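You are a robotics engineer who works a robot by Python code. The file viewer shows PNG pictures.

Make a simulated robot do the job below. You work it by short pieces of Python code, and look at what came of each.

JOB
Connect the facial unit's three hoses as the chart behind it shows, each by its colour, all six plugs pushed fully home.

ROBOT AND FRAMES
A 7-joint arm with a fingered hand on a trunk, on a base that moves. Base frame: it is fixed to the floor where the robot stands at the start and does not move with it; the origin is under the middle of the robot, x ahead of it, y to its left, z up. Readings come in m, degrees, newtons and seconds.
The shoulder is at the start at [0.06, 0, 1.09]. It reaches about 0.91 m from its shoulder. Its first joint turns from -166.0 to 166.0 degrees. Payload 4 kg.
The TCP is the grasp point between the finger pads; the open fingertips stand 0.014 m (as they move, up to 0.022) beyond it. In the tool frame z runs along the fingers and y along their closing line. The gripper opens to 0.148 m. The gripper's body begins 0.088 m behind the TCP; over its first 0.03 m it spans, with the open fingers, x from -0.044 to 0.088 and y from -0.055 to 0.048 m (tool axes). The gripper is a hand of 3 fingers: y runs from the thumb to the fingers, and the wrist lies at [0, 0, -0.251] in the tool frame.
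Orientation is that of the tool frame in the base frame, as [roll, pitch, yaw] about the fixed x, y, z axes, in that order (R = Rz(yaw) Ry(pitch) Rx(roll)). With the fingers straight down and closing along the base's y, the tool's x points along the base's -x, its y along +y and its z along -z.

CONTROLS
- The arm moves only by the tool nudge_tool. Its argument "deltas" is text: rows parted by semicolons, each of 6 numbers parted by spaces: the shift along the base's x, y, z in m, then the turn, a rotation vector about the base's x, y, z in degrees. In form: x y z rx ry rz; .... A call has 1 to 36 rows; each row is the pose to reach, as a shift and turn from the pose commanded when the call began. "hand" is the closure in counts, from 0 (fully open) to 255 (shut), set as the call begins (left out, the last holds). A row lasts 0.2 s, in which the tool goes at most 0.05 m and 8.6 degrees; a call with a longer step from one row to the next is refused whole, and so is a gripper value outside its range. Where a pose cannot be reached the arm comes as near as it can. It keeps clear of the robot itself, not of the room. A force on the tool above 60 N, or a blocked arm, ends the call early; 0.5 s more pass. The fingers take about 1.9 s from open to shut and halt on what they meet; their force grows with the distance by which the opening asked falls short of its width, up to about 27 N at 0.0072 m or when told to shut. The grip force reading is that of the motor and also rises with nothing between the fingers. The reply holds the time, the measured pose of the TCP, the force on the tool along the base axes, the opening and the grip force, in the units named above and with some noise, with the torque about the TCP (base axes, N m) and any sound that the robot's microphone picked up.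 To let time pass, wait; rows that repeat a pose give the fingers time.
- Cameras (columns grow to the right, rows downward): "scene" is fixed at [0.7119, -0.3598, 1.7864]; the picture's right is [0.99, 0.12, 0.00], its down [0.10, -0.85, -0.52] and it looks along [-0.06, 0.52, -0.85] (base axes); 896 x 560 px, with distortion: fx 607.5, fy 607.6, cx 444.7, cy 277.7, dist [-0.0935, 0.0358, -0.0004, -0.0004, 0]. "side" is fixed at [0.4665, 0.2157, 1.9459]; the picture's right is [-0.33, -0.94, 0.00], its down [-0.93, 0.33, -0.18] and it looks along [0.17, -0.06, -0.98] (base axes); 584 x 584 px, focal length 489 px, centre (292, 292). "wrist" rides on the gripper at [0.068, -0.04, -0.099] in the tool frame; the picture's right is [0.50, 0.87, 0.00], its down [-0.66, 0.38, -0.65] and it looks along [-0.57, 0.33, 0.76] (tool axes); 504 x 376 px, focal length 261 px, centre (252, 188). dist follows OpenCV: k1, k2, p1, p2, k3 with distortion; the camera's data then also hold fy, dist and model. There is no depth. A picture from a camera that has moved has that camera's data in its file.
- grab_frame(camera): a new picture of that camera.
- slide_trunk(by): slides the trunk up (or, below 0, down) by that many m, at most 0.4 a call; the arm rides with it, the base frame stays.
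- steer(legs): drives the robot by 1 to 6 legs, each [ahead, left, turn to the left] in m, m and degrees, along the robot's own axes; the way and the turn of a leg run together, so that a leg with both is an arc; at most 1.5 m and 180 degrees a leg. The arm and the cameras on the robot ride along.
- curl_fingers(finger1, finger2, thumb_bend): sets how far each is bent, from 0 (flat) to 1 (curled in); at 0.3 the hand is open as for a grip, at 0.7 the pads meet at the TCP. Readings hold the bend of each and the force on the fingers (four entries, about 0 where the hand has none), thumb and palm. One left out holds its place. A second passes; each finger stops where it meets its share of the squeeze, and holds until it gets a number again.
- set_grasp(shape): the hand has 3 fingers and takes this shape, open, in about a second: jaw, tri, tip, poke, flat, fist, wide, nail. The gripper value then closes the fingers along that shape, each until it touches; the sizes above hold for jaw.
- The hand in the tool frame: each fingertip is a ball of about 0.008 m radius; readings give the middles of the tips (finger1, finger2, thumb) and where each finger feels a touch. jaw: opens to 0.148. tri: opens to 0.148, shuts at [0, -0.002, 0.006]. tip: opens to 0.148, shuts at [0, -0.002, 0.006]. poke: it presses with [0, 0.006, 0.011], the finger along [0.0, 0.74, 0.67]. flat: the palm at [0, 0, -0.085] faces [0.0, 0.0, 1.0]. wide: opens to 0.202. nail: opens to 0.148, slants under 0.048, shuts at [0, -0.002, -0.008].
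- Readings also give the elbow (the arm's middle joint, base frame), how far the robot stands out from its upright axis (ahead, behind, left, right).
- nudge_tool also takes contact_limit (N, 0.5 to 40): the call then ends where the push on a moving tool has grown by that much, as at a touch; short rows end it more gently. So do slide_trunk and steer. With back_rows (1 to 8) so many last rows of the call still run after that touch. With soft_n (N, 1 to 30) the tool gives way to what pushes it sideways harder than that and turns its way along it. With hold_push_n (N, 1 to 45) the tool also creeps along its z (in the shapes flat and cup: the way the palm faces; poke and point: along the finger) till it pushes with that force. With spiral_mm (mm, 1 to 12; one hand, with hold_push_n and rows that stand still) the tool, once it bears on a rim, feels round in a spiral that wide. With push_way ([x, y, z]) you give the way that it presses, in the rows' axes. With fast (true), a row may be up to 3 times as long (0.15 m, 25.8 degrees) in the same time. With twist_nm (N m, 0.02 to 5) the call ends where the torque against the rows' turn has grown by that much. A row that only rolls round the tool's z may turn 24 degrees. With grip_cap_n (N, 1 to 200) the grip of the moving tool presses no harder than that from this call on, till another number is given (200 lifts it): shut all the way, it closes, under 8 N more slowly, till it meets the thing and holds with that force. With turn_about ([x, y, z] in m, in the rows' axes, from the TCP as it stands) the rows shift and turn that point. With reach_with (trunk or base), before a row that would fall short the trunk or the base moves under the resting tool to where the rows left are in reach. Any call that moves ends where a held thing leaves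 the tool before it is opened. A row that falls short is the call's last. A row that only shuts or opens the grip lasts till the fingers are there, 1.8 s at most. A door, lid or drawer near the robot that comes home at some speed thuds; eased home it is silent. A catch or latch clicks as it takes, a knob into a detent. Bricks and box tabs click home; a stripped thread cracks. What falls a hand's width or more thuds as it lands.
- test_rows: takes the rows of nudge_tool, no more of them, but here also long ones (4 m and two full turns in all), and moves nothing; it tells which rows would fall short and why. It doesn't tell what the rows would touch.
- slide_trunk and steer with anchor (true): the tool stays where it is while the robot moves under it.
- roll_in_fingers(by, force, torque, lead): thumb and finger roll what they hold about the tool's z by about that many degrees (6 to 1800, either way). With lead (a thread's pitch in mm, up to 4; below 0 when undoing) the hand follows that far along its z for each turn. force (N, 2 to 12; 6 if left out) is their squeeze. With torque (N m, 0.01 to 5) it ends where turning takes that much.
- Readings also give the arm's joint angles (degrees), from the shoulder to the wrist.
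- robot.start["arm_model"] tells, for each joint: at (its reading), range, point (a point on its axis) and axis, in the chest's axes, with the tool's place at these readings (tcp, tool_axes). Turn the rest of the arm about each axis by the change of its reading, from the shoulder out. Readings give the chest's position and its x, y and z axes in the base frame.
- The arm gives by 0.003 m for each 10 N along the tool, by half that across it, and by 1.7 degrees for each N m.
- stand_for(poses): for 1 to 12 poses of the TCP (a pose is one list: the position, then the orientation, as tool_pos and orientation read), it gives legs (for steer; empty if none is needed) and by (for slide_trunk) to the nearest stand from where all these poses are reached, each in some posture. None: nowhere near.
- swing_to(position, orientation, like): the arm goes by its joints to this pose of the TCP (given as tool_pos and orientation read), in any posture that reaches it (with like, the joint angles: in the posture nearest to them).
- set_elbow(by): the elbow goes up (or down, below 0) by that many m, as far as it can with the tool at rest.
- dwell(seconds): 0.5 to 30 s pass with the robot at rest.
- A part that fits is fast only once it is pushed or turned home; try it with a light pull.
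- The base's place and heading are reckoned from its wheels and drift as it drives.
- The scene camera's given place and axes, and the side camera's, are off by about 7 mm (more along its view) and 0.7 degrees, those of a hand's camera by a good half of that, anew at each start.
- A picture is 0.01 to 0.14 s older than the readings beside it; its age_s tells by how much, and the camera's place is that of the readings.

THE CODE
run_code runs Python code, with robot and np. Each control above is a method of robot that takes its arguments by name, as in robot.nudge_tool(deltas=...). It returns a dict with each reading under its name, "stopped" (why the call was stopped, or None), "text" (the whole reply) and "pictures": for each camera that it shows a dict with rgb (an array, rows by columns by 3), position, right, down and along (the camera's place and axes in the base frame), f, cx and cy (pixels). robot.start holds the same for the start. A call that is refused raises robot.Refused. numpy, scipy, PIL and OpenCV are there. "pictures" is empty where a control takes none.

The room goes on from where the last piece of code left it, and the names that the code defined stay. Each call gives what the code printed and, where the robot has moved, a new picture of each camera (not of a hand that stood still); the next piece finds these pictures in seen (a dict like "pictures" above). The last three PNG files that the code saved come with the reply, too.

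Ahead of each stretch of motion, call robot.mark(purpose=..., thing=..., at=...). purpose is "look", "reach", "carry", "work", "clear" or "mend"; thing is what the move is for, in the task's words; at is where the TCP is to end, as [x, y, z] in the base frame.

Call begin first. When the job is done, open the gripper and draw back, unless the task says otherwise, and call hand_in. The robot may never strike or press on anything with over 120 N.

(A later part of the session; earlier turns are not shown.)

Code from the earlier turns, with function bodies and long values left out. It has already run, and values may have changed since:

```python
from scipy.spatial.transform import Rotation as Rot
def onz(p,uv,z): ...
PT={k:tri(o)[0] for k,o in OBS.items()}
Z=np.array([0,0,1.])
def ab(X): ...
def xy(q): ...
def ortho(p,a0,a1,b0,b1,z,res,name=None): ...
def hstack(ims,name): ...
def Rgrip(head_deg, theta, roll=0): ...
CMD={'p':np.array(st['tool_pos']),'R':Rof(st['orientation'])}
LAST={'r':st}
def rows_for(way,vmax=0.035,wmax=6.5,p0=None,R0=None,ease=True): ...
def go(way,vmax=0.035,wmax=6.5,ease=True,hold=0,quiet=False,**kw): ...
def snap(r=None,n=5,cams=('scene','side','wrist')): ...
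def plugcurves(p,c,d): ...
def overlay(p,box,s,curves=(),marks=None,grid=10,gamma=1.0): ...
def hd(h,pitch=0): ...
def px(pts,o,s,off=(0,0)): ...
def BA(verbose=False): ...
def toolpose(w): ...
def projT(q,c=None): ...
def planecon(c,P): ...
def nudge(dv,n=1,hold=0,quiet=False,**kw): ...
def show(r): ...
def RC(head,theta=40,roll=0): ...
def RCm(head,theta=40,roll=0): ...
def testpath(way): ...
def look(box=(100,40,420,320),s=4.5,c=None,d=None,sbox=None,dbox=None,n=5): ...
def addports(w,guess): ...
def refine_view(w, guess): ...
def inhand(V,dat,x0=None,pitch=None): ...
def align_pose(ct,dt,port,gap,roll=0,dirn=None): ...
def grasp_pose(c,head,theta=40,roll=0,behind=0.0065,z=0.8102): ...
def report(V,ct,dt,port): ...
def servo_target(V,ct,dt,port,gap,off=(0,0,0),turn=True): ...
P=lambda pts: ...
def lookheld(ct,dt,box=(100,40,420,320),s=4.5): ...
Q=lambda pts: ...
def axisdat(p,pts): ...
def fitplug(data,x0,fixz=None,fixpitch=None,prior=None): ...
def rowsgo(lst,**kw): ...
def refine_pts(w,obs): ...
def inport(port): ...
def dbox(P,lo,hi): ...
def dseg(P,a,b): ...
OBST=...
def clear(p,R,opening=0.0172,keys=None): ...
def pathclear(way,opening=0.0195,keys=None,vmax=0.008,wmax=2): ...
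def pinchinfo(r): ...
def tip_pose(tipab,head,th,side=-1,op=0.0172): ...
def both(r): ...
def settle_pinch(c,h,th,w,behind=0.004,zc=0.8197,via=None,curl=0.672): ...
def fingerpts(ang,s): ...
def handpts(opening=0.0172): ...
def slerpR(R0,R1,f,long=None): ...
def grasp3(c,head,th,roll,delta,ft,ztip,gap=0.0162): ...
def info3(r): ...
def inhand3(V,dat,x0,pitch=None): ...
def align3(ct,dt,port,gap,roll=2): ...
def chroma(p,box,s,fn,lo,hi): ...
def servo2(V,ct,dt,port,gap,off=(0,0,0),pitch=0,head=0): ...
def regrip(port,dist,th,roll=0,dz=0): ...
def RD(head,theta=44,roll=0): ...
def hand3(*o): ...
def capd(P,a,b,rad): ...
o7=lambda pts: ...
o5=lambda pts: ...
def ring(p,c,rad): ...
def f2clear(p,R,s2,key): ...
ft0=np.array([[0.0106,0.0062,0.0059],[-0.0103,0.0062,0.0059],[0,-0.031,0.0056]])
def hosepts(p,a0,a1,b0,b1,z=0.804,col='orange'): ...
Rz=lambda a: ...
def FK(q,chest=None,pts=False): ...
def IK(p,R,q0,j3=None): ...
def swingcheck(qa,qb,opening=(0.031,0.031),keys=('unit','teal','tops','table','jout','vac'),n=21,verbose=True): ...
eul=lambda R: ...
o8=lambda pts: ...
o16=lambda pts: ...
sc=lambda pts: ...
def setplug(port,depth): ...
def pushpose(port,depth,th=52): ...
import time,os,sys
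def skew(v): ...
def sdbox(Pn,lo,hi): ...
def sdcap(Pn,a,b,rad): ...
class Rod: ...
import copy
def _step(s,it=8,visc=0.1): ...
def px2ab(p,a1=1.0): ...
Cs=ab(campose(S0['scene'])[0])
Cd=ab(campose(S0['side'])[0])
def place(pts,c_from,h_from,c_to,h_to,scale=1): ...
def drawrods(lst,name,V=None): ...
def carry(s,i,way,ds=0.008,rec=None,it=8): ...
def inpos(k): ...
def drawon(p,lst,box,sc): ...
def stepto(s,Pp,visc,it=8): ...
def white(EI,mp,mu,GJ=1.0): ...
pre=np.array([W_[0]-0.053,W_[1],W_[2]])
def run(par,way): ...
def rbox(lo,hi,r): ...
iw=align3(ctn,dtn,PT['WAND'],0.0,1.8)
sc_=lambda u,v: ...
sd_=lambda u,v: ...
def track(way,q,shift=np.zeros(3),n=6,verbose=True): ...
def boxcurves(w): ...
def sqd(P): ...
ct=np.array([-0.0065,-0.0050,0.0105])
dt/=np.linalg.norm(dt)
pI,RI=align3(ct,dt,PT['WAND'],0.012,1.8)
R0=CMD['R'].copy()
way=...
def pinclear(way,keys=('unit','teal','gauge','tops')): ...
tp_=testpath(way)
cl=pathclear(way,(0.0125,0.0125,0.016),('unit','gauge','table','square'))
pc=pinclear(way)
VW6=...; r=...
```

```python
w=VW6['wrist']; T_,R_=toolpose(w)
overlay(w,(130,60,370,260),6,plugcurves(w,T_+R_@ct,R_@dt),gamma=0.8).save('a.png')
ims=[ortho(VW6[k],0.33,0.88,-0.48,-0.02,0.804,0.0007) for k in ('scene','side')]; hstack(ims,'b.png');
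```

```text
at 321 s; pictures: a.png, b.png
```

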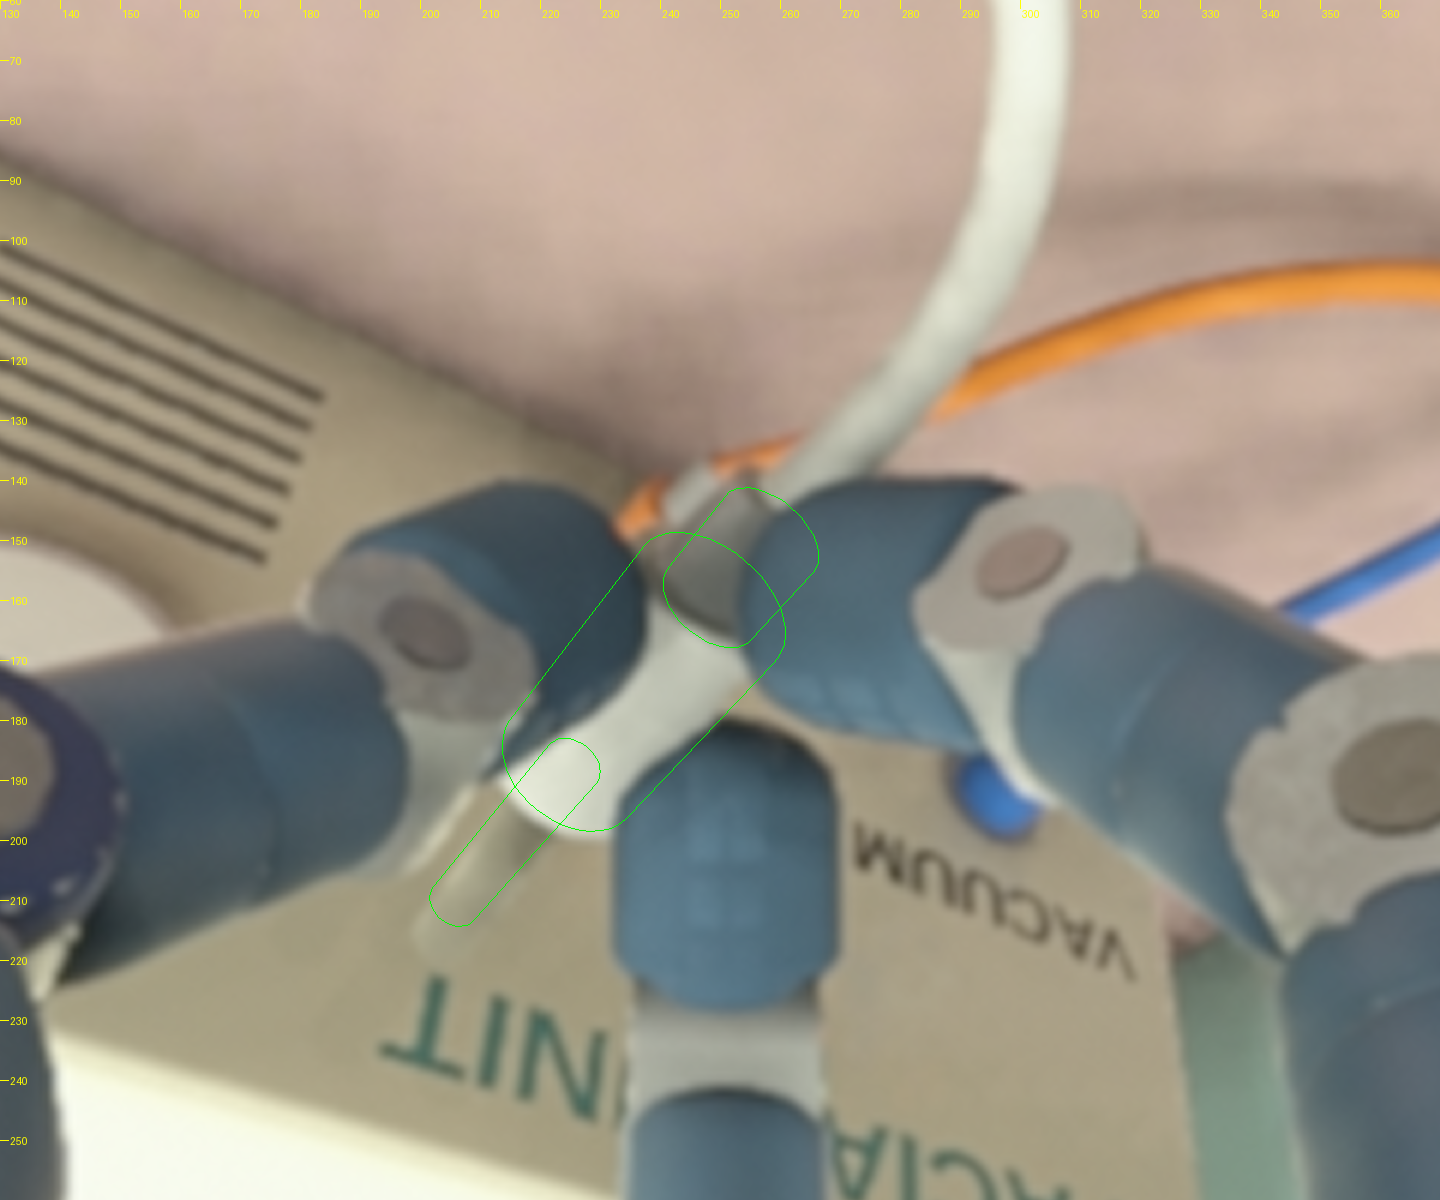

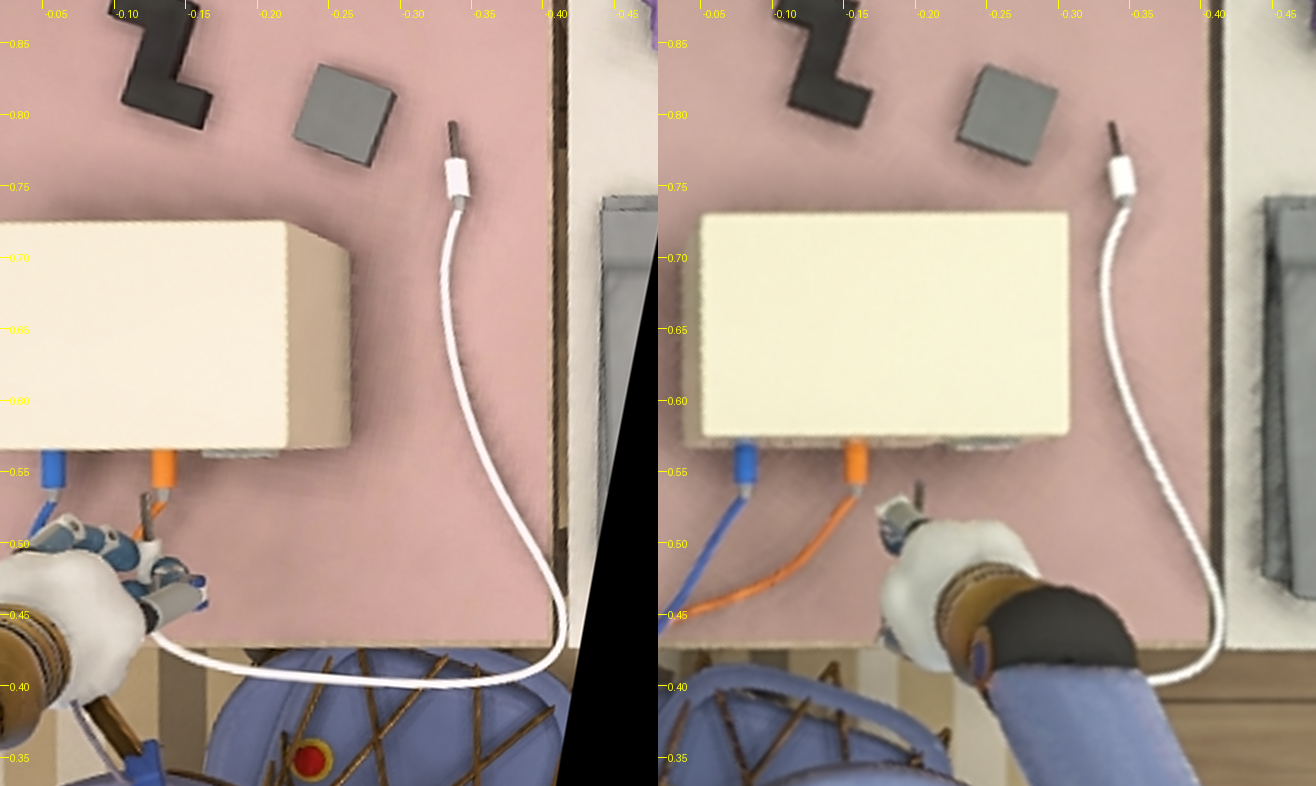

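```python
def o2ab(p,u0=0): p=np.array(p,float); return np.c_[0.88-p[:,1]*0.0007,-0.02-(p[:,0]-u0)*0.0007]
hs=o2ab([(155,637),(175,655),(210,669),(270,677),(340,680),(420,684),(480,683),(530,673),(557,652),(563,620),(552,580),(520,520),(490,465),(465,400),(450,335),(445,280),(450,240),(459,210)])
def toplane(X,C): return (C+(X-C)*((0.804-C[2])/(X[:,2]-C[2]))[:,None])[:,:2]
def score(X):
    Y=toplane(X,Cs); return np.array([min(np.linalg.norm(q-a_-np.clip((q-a_)@(b_-a_)/((b_-a_)@(b_-a_)),0,1)*(b_-a_)) for a_,b_ in zip(Y[:-1],Y[1:])) for q in hs])
done=[((0.84,-0.331,0.852),-6),((0.748,-0.339,0.919),-5),((0.583,-0.334,0.936),-3),((0.505,-0.251,0.931),-1),((0.500,-0.176,0.918),0)]
SIM={}; t0=time.time()
for par in [(3e-3,0.1,0.3),(6e-3,0.2,0.6),(6e-3,0.1,0.4),(1.2e-2,0.2,0.6),(1.2e-2,0.4,0.4),(2.5e-2,0.3,0.6)]:
    s=white(*par); s.hold(0,s.plug(0)[:3],-6); carry(s,0,done,ds=0.01)
    for i in range(3): s.step()
    SIM[par]=s; print(par,s.plug(1).round(3),'err mm',(score(s.nodes()).mean()*1000).round(1),round(time.time()-t0))
drawon(VW6['scene'],[s.nodes() for s in SIM.values()],(260,300,660,560),3.5).save('a.png')
```

```text
(0.003, 0.1, 0.3) [ 0.754 -0.301  0.808 11.972  2.328] err mm 10.8 4
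(0.006, 0.2, 0.6) [ 0.726 -0.345  0.808  4.443  0.26 ] err mm 11.1 7
(0.006, 0.1, 0.4) [ 0.599 -0.272  0.808  5.567 -1.408] err mm 77.7 11
(0.012, 0.2, 0.6) [ 0.594 -0.316  0.808  0.921 -0.624] err mm 62.7 14
(0.012, 0.4, 0.4) [ 0.574 -0.328  0.808 -7.229 -0.293] err mm 68.5 18
(0.025, 0.3, 0.6) [  0.516  -0.318   0.809 -20.049   5.082] err mm 93.4 21
at 321 s; pictures: a.png
```

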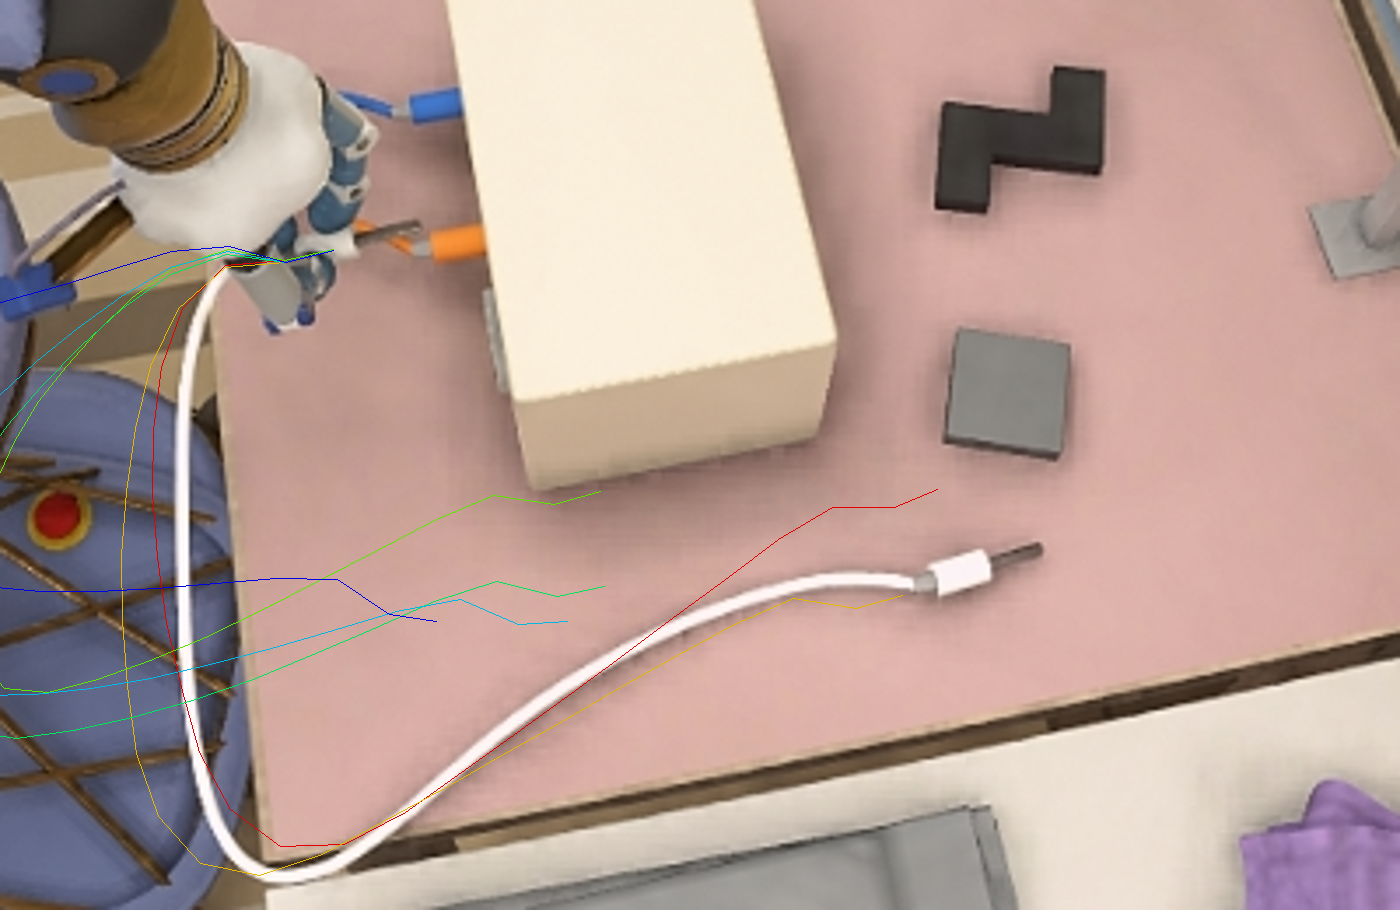

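```python
t0=time.time()
for par in [(4e-3,0.2,0.6),(5e-3,0.25,0.6),(4e-3,0.4,0.35),(5e-3,0.12,0.9),(6e-3,0.5,0.4)]:
    s=white(*par); s.hold(0,s.plug(0)[:3],-6); carry(s,0,done,ds=0.01)
    for i in range(3): s.step()
    SIM[par]=s; print(par,s.plug(1).round(3),'err mm',(score(s.nodes()).mean()*1000).round(1),round(time.time()-t0))
good=[k for k,s in SIM.items() if score(s.nodes()).mean()<0.012]
REST={'1':[((0.50,-0.05,0.895),0),((0.53,0.06,0.855),0),(pre,0),(inpos('WAND'),0)],
      '2':[((0.515,-0.03,0.90),0),((0.545,0.05,0.87),0),(pre,0),(inpos('WAND'),0)]}
out={}
for k in REST:
    for par in good:
        s=copy.deepcopy(SIM[par]); carry(s,0,REST[k],ds=0.01)
        for i in range(4): s.step()
        out[k,par]=s; print(k,par,s.plug(1).round(3),round(time.time()-t0))
drawrods([s.nodes() for s in out.values()],'a.png');
```

```text
(0.004, 0.2, 0.6) [  0.786  -0.337   0.808 -23.902   0.333] err mm 61.9 4
(0.005, 0.25, 0.6) [ 0.805 -0.33   0.809 -5.244 -2.562] err mm 22.7 7
(0.004, 0.4, 0.35) [ 0.724 -0.352  0.808  0.884  0.43 ] err mm 13.4 10
(0.005, 0.12, 0.9) [  0.786  -0.355   0.808 -30.868  -0.628] err mm 60.6 13
(0.006, 0.5, 0.4) [ 0.703 -0.352  0.808  3.028  0.042] err mm 17.6 16
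1 (0.003, 0.1, 0.3) [  0.682  -0.304   0.808 -16.827   1.707] 19
1 (0.006, 0.2, 0.6) [  0.665  -0.316   0.808 -26.406   0.287] 21
2 (0.003, 0.1, 0.3) [  0.693  -0.303   0.808 -15.016   1.745] 25
2 (0.006, 0.2, 0.6) [  0.668  -0.318   0.808 -26.233   0.259] 28
at 321 s; pictures: a.png
```

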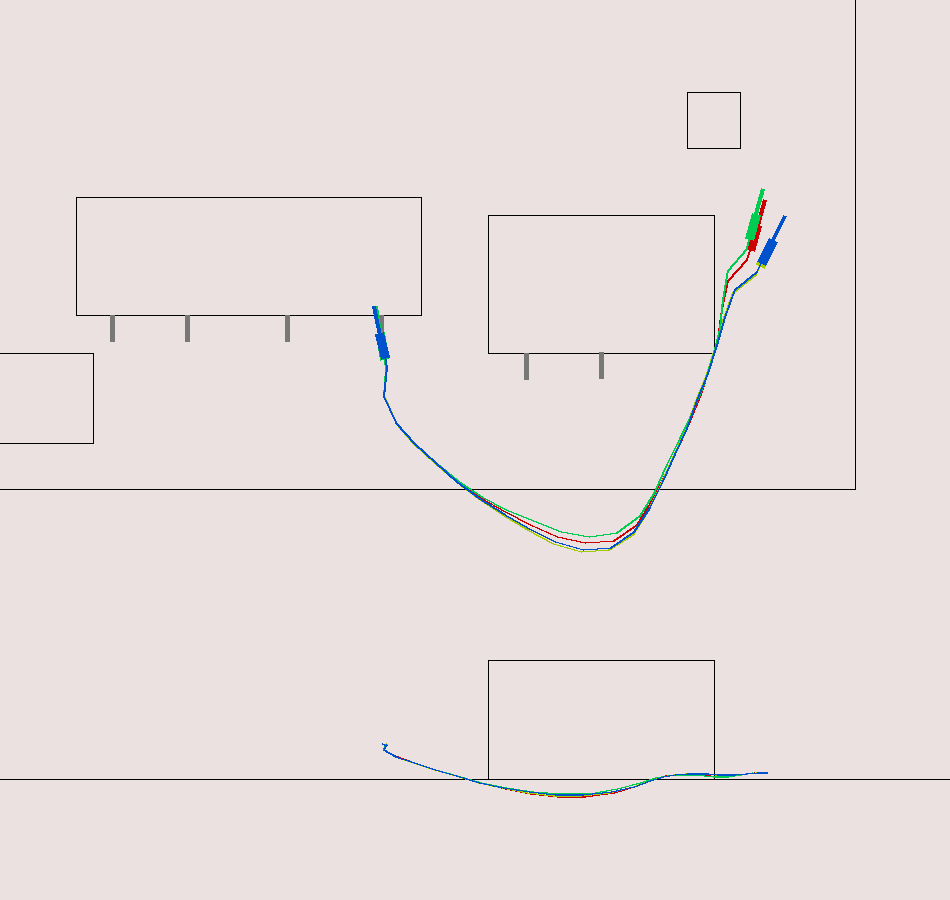

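```python
dt=np.array([-0.992,-0.02,0.125]); dt/=np.linalg.norm(dt); ct=np.array([-0.0075,-0.0055,0.0115])
pI,RI=align3(ct,dt,PT['WAND'],0.012,1.8); print(ab(pI)); R0=CMD['R'].copy()
way=[(xy([0.502,-0.03,0.903]),slerpR(R0,RI,0.6)),(xy([0.527,0.052,0.868]),RI),(pI,RI)]
tp_=testpath(way); cl=pathclear(way,(0.0125,0.0125,0.016),('unit','gauge','table','teal','vac','airplug','tops')); pc=pinclear(way); print(tp_,cl,pc)
if 'every row' in tp_ and min(cl.values())>5 and min(pc.values())>5:
    r=go(way,vmax=0.018,wmax=3); info3(r)
    VW7=lookheld(ct,dt,box=(130,60,370,260),s=6)
```

```text
[0.5432 0.0731 0.8517]
every row is in reach {'unit': 30.8, 'teal': 25.6, 'gauge': 53.6, 'tops': 40.9, 'vac': 61.3, 'table': 35.6, 'airplug': 73.4} {'unit': 11.6, 'teal': 8.8, 'gauge': 23.1, 'tops': 43.8}
t: 322.3 | tool_pos: [0.5124, 0.0118, 0.9312] | orientation: [178.0, 10.4, -161.3] | contact_force: [-0.3, 0.0, -0.1] | torque: [0.02, 0.0, -0.02] | finger_gap: 0.007 | gripper_force: 0.1 | bend: [0.68, 0.68, 0.67] | finger forces: [0.1, 0.0, 0.1, 0.1, 0.0, 0.0] | fingertips: [[0.0098, 0.0051, 0.0062], [-0.0095, 0.0052, 0.0065], [-0.0007, -0.0144, 0.0064]] | joint angles: [-9.3, 4.9, 14.5, 142.5, -0.3, 22.3, -84.9] | stopped in row 4: the held thing left the tool; the commanded pose is now the measured one
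TCP ab [ 0.492  -0.1437  0.9312] F ab [-0.286   0.0907 -0.1   ]
0 tip [ 0.4833 -0.1385  0.9235] no touch
1 tip [ 0.5024 -0.1381  0.9267] no touch
2 tip [ 0.4942 -0.1578  0.9245] no touch
TCP(cam) [ 0.4895 -0.1435  0.9324]
scene origin 312.0 314.0
side origin 341.0 288.0
at 322 s; pictures: scene, wrist, side, a.png, b.png
```

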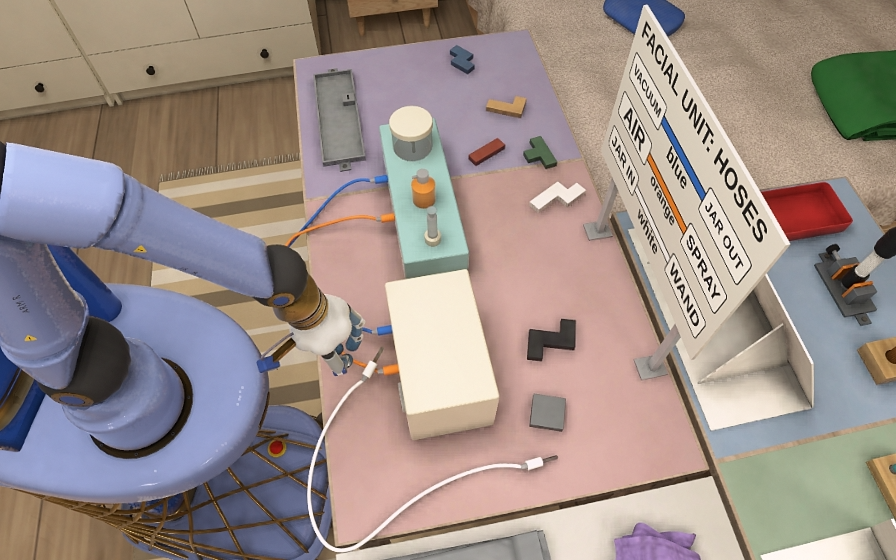

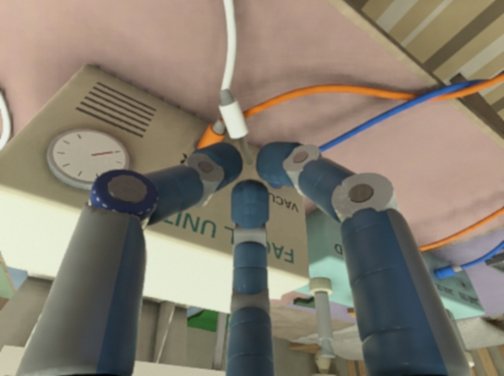

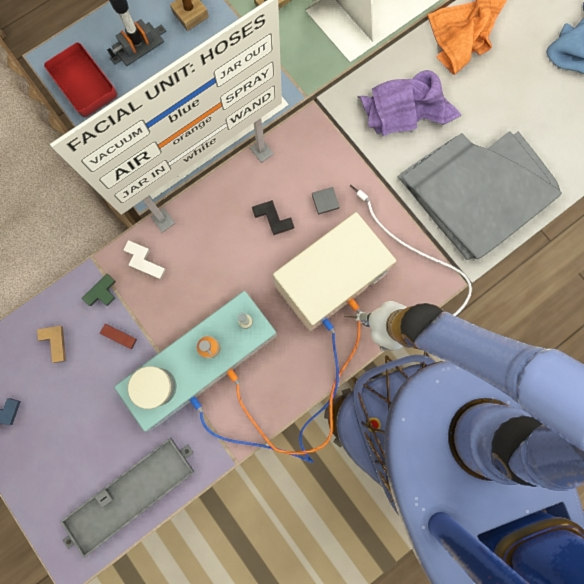

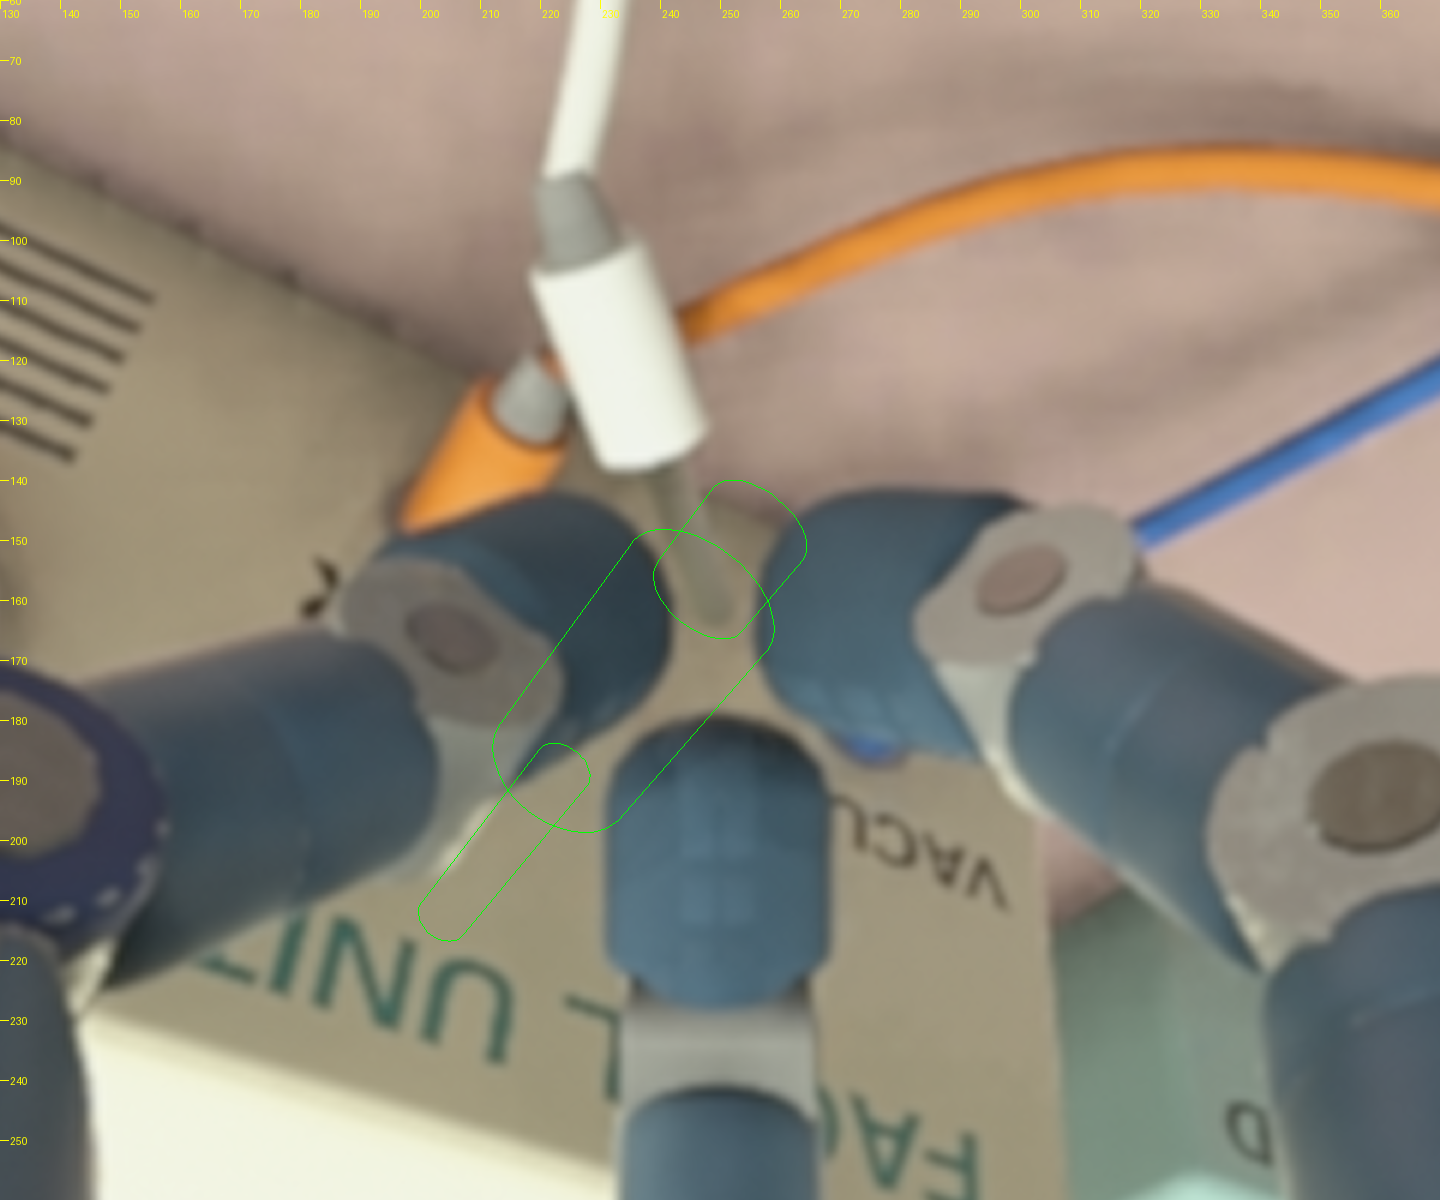

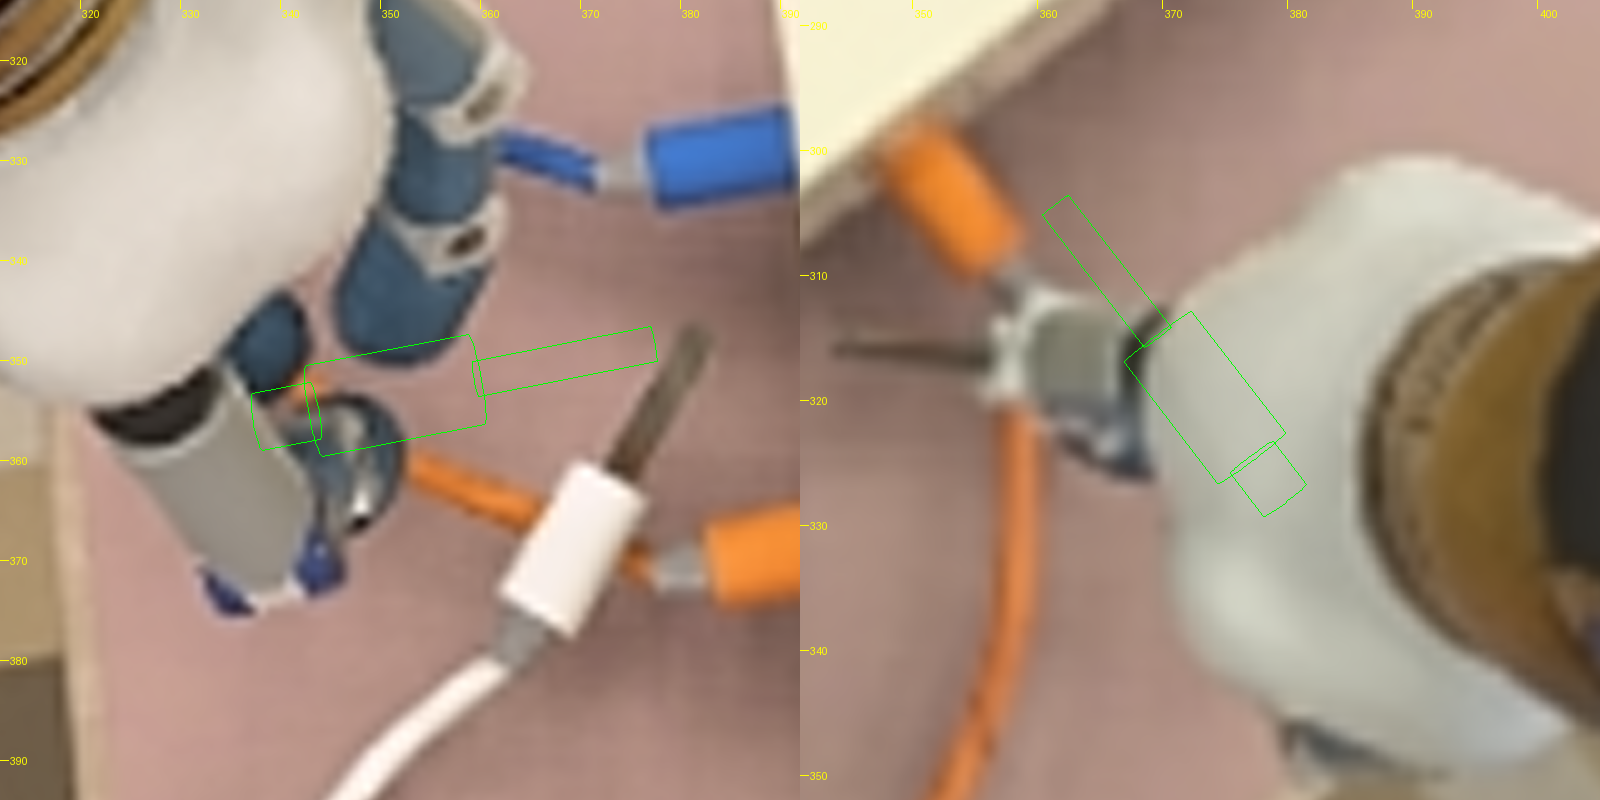

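```python
VW8=snap(n=4)
for Vv in (VW7,VW8):
    print(Vv['scene']['age_s'])
Ps=lambda pts,o,s:np.array(px(pts,o,s))
w=VW7['wrist']
dat=[(w,'b',Q([(531,272),(570,375),(600,462),(650,471),(708,430),(672,330),(641,248)])),(w,'p',Q([(648,490),(690,480),(672,570),(725,570),(715,628)])),
     (VW7['scene'],'t',Ps([(697,328)],(312,314),10)),(VW7['scene'],'c',Ps([(572,548)],(312,314),10)),(VW7['side'],'t',Ps([(835-800,349)],(341,288),12.5))]
c_,h_,p_=fitplug(dat,[0.52,-0.16,0.87,45,0])
ims=[overlay(VW8['wrist'],(130,40,370,240),3,plugcurves(VW8['wrist'],c_,hd(h_,p_))),overlay(VW8['scene'],(330,330,410,400),8.5,plugcurves(VW8['scene'],c_,hd(h_,p_)))]
hstack(ims,'a.png')
ims=[ortho(VW8[k],0.33,0.88,-0.48,-0.02,0.804,0.0007) for k in ('scene','side')]; hstack(ims,'b.png');
```

```text
0.108
0.108
plug [ 0.519  -0.147   0.8506 49.6748 11.348 ] sd [0.0005 0.0003 0.0009 0.6294 1.4543] res [ 0.3 -0.4  0.3  0.1  0.4  0.1 -0.2  0.   0.1  1.1  0.4 -0.3  0.2  0.5  0.2 -0.4  0.9 -0.4]
at 322 s; pictures: a.png, b.png
```

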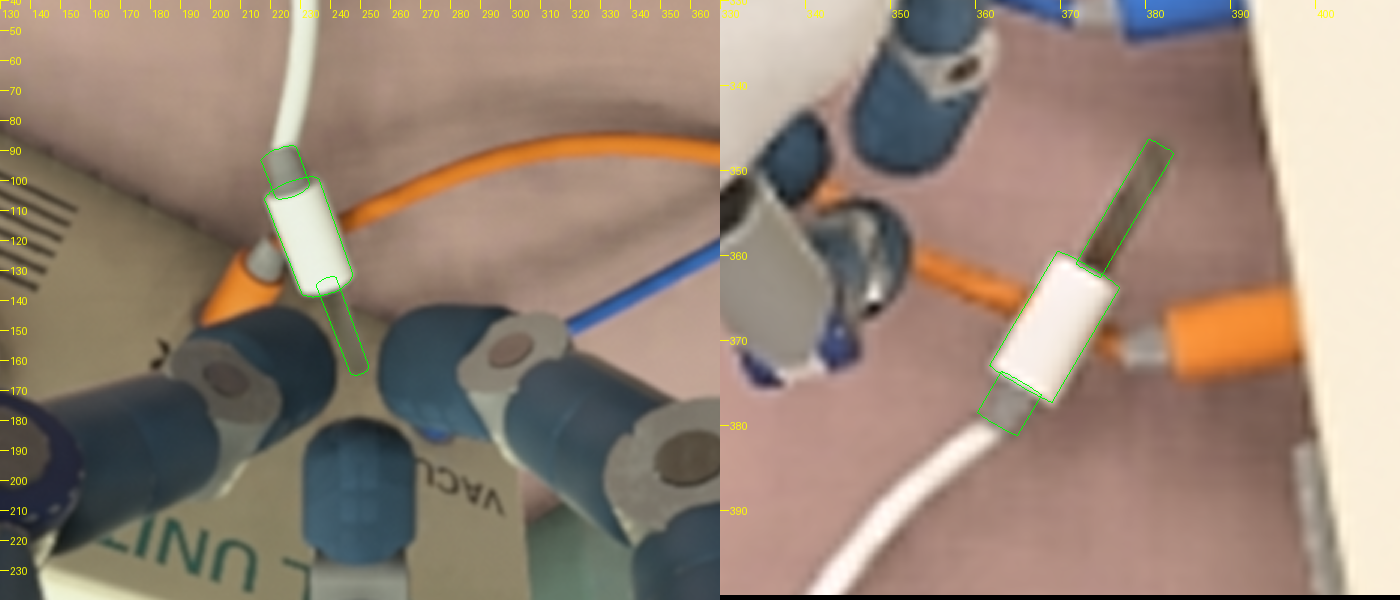

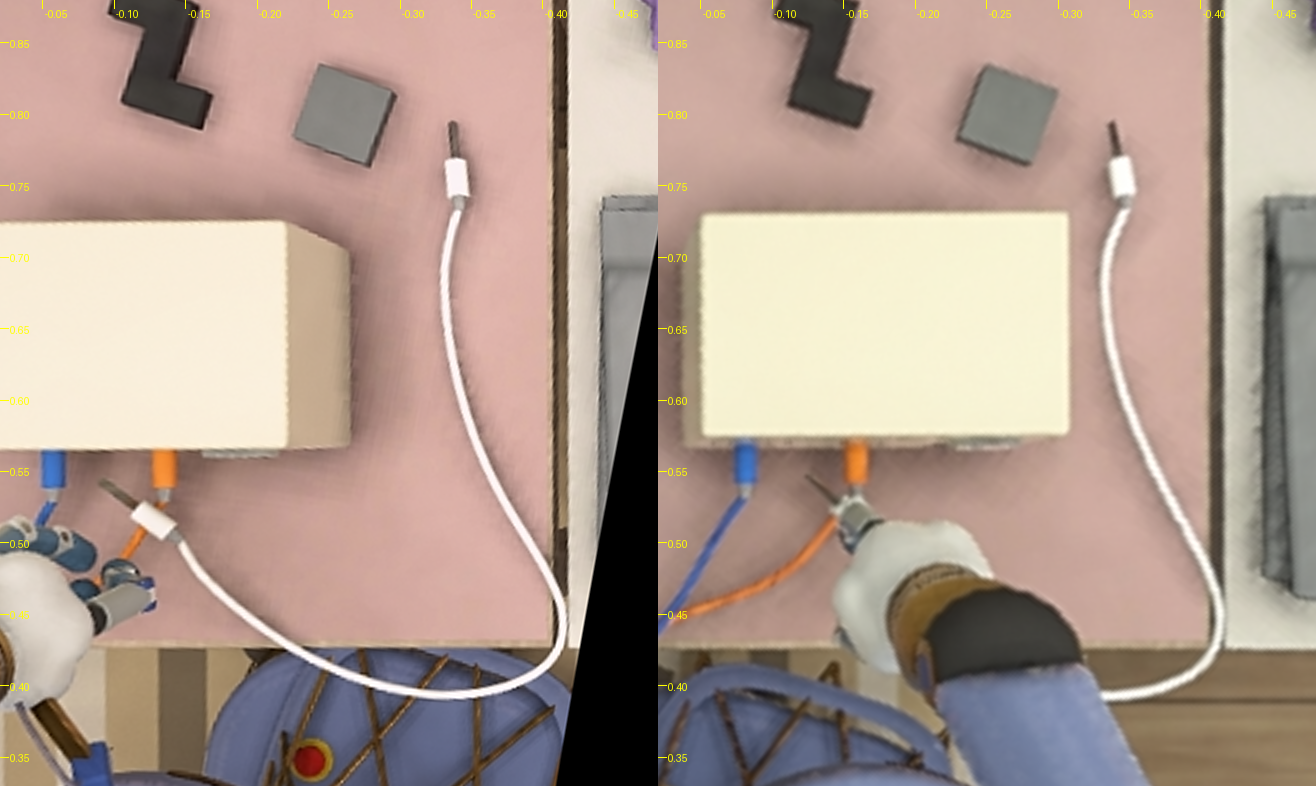

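```python
cW,hW,pW=c_,h_,p_
# orange strand: wrist pixels against the side picture's line
osd=o2ab([(855,497),(835,522),(815,550),(790,572),(760,587),(725,600),(690,612)],658)
ow=Q([(690,328),(800,272),(900,226),(1000,192),(1100,170),(1220,165),(1340,175),(1430,192)])
ST=[]
for uv in ow:
    best=None
    for z in np.arange(0.80,0.86,0.0005):
        X=ab(onz(w,uv,z)); Y=toplane(X[None],Cd)[0]
        d=min(np.linalg.norm(Y-a_-np.clip((Y-a_)@(b_-a_)/((b_-a_)@(b_-a_)),0,1)*(b_-a_)) for a_,b_ in zip(osd[:-1],osd[1:]))
        if best is None or d<best[0]: best=(d,X)
    ST.append(best[1]); print(best[1].round(4),round(best[0]*1000,1))
ST=np.vstack([[0.532,-0.1516,0.8407],ST])
OBST['ostr']=lambda P:np.min([capd(P,ST[i],ST[i+1],0.003) for i in range(len(ST)-1)],axis=0)
OBST['airboot']=lambda P:capd(P,[0.534,-0.1516,0.8407],[0.545,-0.1516,0.8407],0.0045)
def graspair(c,head,pitch,th=10,roll=0,ctg=(-0.008,-0.0103,0.0074)):
    R=Rgrip(head,th+pitch,0); R=Rot.from_rotvec(hd(head,pitch)*np.radians(roll)).as_matrix()@R
    return c-R@np.array(ctg),R
KA=('unit','gauge','airplug','airboot','ostr','vac','vacboot','table')
for roll in (0,-3,3):
    gp,gR=graspair(cW,hW,pW,10,roll); print(roll,ab(gp),clear(gp,gR,(0.012,0.012,0.031),KA)); print(clear(gp,gR,(0.012,0.012,0.016),KA))
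gp,gR=graspair(cW,hW,pW,10,0); print(ab(gp+ft0@gR.T))
way=[(gp-gR[:,2]*0.03,gR),(gp,gR)]; print(testpath(way)); print(pathclear(way,(0.031,0.031,0.031),KA))
```

```text
[ 0.5168 -0.139   0.841 ] 0.1
[ 0.5039 -0.1304  0.8375] 0.1
[ 0.4933 -0.1222  0.834 ] 0.2
[ 0.4845 -0.113   0.83  ] 0.1
[ 0.4769 -0.1027  0.826 ] 0.0
[ 0.4696 -0.0885  0.822 ] 0.1
[ 0.4634 -0.0726  0.8185] 0.0
[ 0.459  -0.0603  0.8175] 0.1
0 [ 0.5046 -0.148   0.8545] {'unit': 18.0, 'gauge': 9.5, 'vac': 54.0, 'vacboot': 50.6, 'table': 36.2, 'airplug': 4.0, 'ostr': 2.7, 'airboot': 5.0}
{'unit': 23.1, 'gauge': 15.4, 'vac': 54.0, 'vacboot': 50.6, 'table': 36.2, 'airplug': 6.6, 'ostr': 2.7, 'airboot': 6.0}
-3 [ 0.5045 -0.1478  0.854 ] {'unit': 20.2, 'gauge': 12.1, 'vac': 53.2, 'vacboot': 49.6, 'table': 35.3, 'airplug': 4.7, 'ostr': 1.9, 'airboot': 5.7}
{'unit': 25.4, 'gauge': 18.2, 'vac': 53.2, 'vacboot': 49.6, 'table': 35.3, 'airplug': 6.7, 'ostr': 1.9, 'airboot': 6.2}
3 [ 0.5048 -0.1483  0.8551] {'unit': 15.6, 'gauge': 7.1, 'vac': 54.8, 'vacboot': 51.6, 'table': 37.0, 'airplug': 3.3, 'ostr': 3.5, 'airboot': 4.3}
{'unit': 20.7, 'gauge': 12.7, 'vac': 54.8, 'vacboot': 51.6, 'table': 37.0, 'airplug': 6.4, 'ostr': 3.5, 'airboot': 5.9}
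[[ 0.4949 -0.1499  0.8452]
 [ 0.5075 -0.1351  0.8528]
 [ 0.5296 -0.1665  0.8493]]
every row is in reach
{'unit': 18.0, 'gauge': 9.5, 'vac': 42.5, 'vacboot': 37.8, 'table': 30.2, 'airplug': 4.0, 'ostr': 6.1, 'airboot': 5.0}
at 322 s; pictures: scene, wrist, side
```

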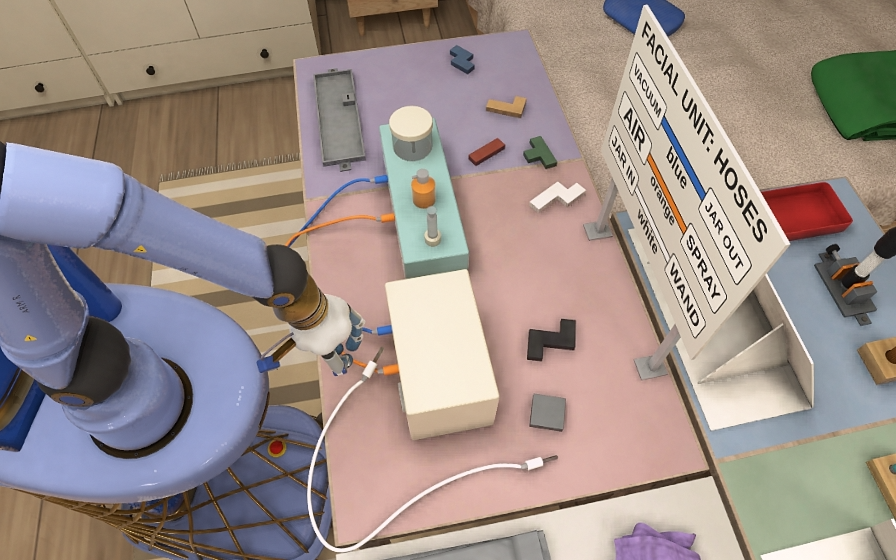

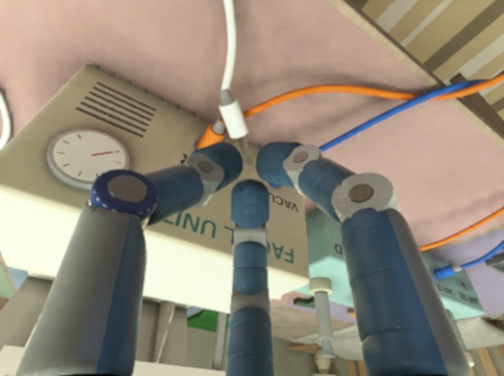

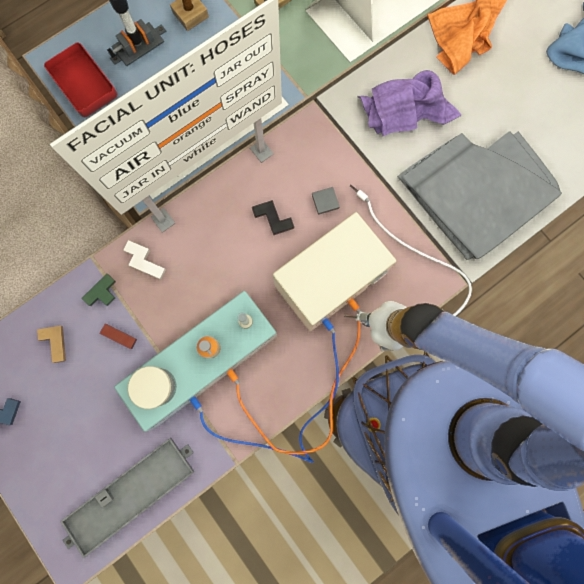

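```python
robot.mark(purpose='mend',thing='white hose, first plug',at=[float(x) for x in gp])
R0=CMD['R'].copy(); pa=gp-gR[:,2]*0.025
way=[((CMD['p']+pa)/2+Z*0.004,slerpR(R0,gR,0.6)),(pa,gR)]
tp_=testpath(way); cl=pathclear(way,(0.031,0.031,0.031),KA); print(tp_,cl)
if 'every row' in tp_ and min(cl.values())>5:
    r=go(way,vmax=0.015,wmax=6.5,hand=176)
    if not r['stopped']:
        r=robot.curl_fingers(finger1=0.688,finger2=0.688); LAST['r']=r; show(r)
        VW9=look(box=(130,60,370,260),s=6,c=cW,d=hd(hW,pW))
```

```text
every row is in reach {'unit': 23.9, 'gauge': 15.4, 'vac': 60.9, 'vacboot': 57.1, 'table': 53.5, 'airplug': 104.9, 'ostr': 28.2, 'airboot': 27.2}
t: 324.8 | tool_pos: [0.5203, 0.0027, 0.8776] | orientation: [-180.0, 21.2, -112.7] | contact_force: [0.3, -0.4, 0.1] | torque: [-0.01, -0.01, 0.02] | finger_gap: 0.0468 | gripper_force: 0.0 | bend: [0.58, 0.58, 0.57] | finger forces: [0.0, 0.0, 0.1, 0.0, 0.0, 0.0] | fingertips: [[0.0266, 0.0159, 0.0062], [-0.0277, 0.0159, 0.0068], [0.0, -0.0309, 0.0053]] | joint angles: [33.7, 23.3, 45.1, 145.6, 16.8, 6.8, -166.4]
TCP ab [ 0.4968 -0.1547  0.8776] F ab [ 0.165 -0.472  0.1  ]
t: 325.6 | tool_pos: [0.5202, 0.0022, 0.8778] | orientation: [180.0, 21.2, -112.9] | contact_force: [0.0, 0.4, -0.5] | mean force: [0.07, -0.04, 0.22] | torque: [0.0, 0.01, -0.01] | finger_gap: 0.0239 | gripper_force: 0.0 | bend: [0.68, 0.67, 0.57] | finger forces: [0.0, 0.0, 0.0, 0.0, 0.0, 0.1] | fingertips: [[0.0112, 0.0057, 0.0057], [-0.0109, 0.0055, 0.0061], [0.0, -0.0309, 0.0053]] | joint angles: [33.7, 23.2, 45.0, 145.6, 16.8, 6.8, -166.3]
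TCP ab [ 0.4965 -0.1552  0.8778] F ab [ 0.0546 -0.0593  0.22  ]
TCP(cam) [ 0.4968 -0.1563  0.8762]
tips [[0.487, -0.159, 0.8669], [0.5006, -0.1433, 0.8744], [0.5215, -0.1749, 0.8713]]
at 326 s; pictures: scene, wrist, side, a.png, b.png
```

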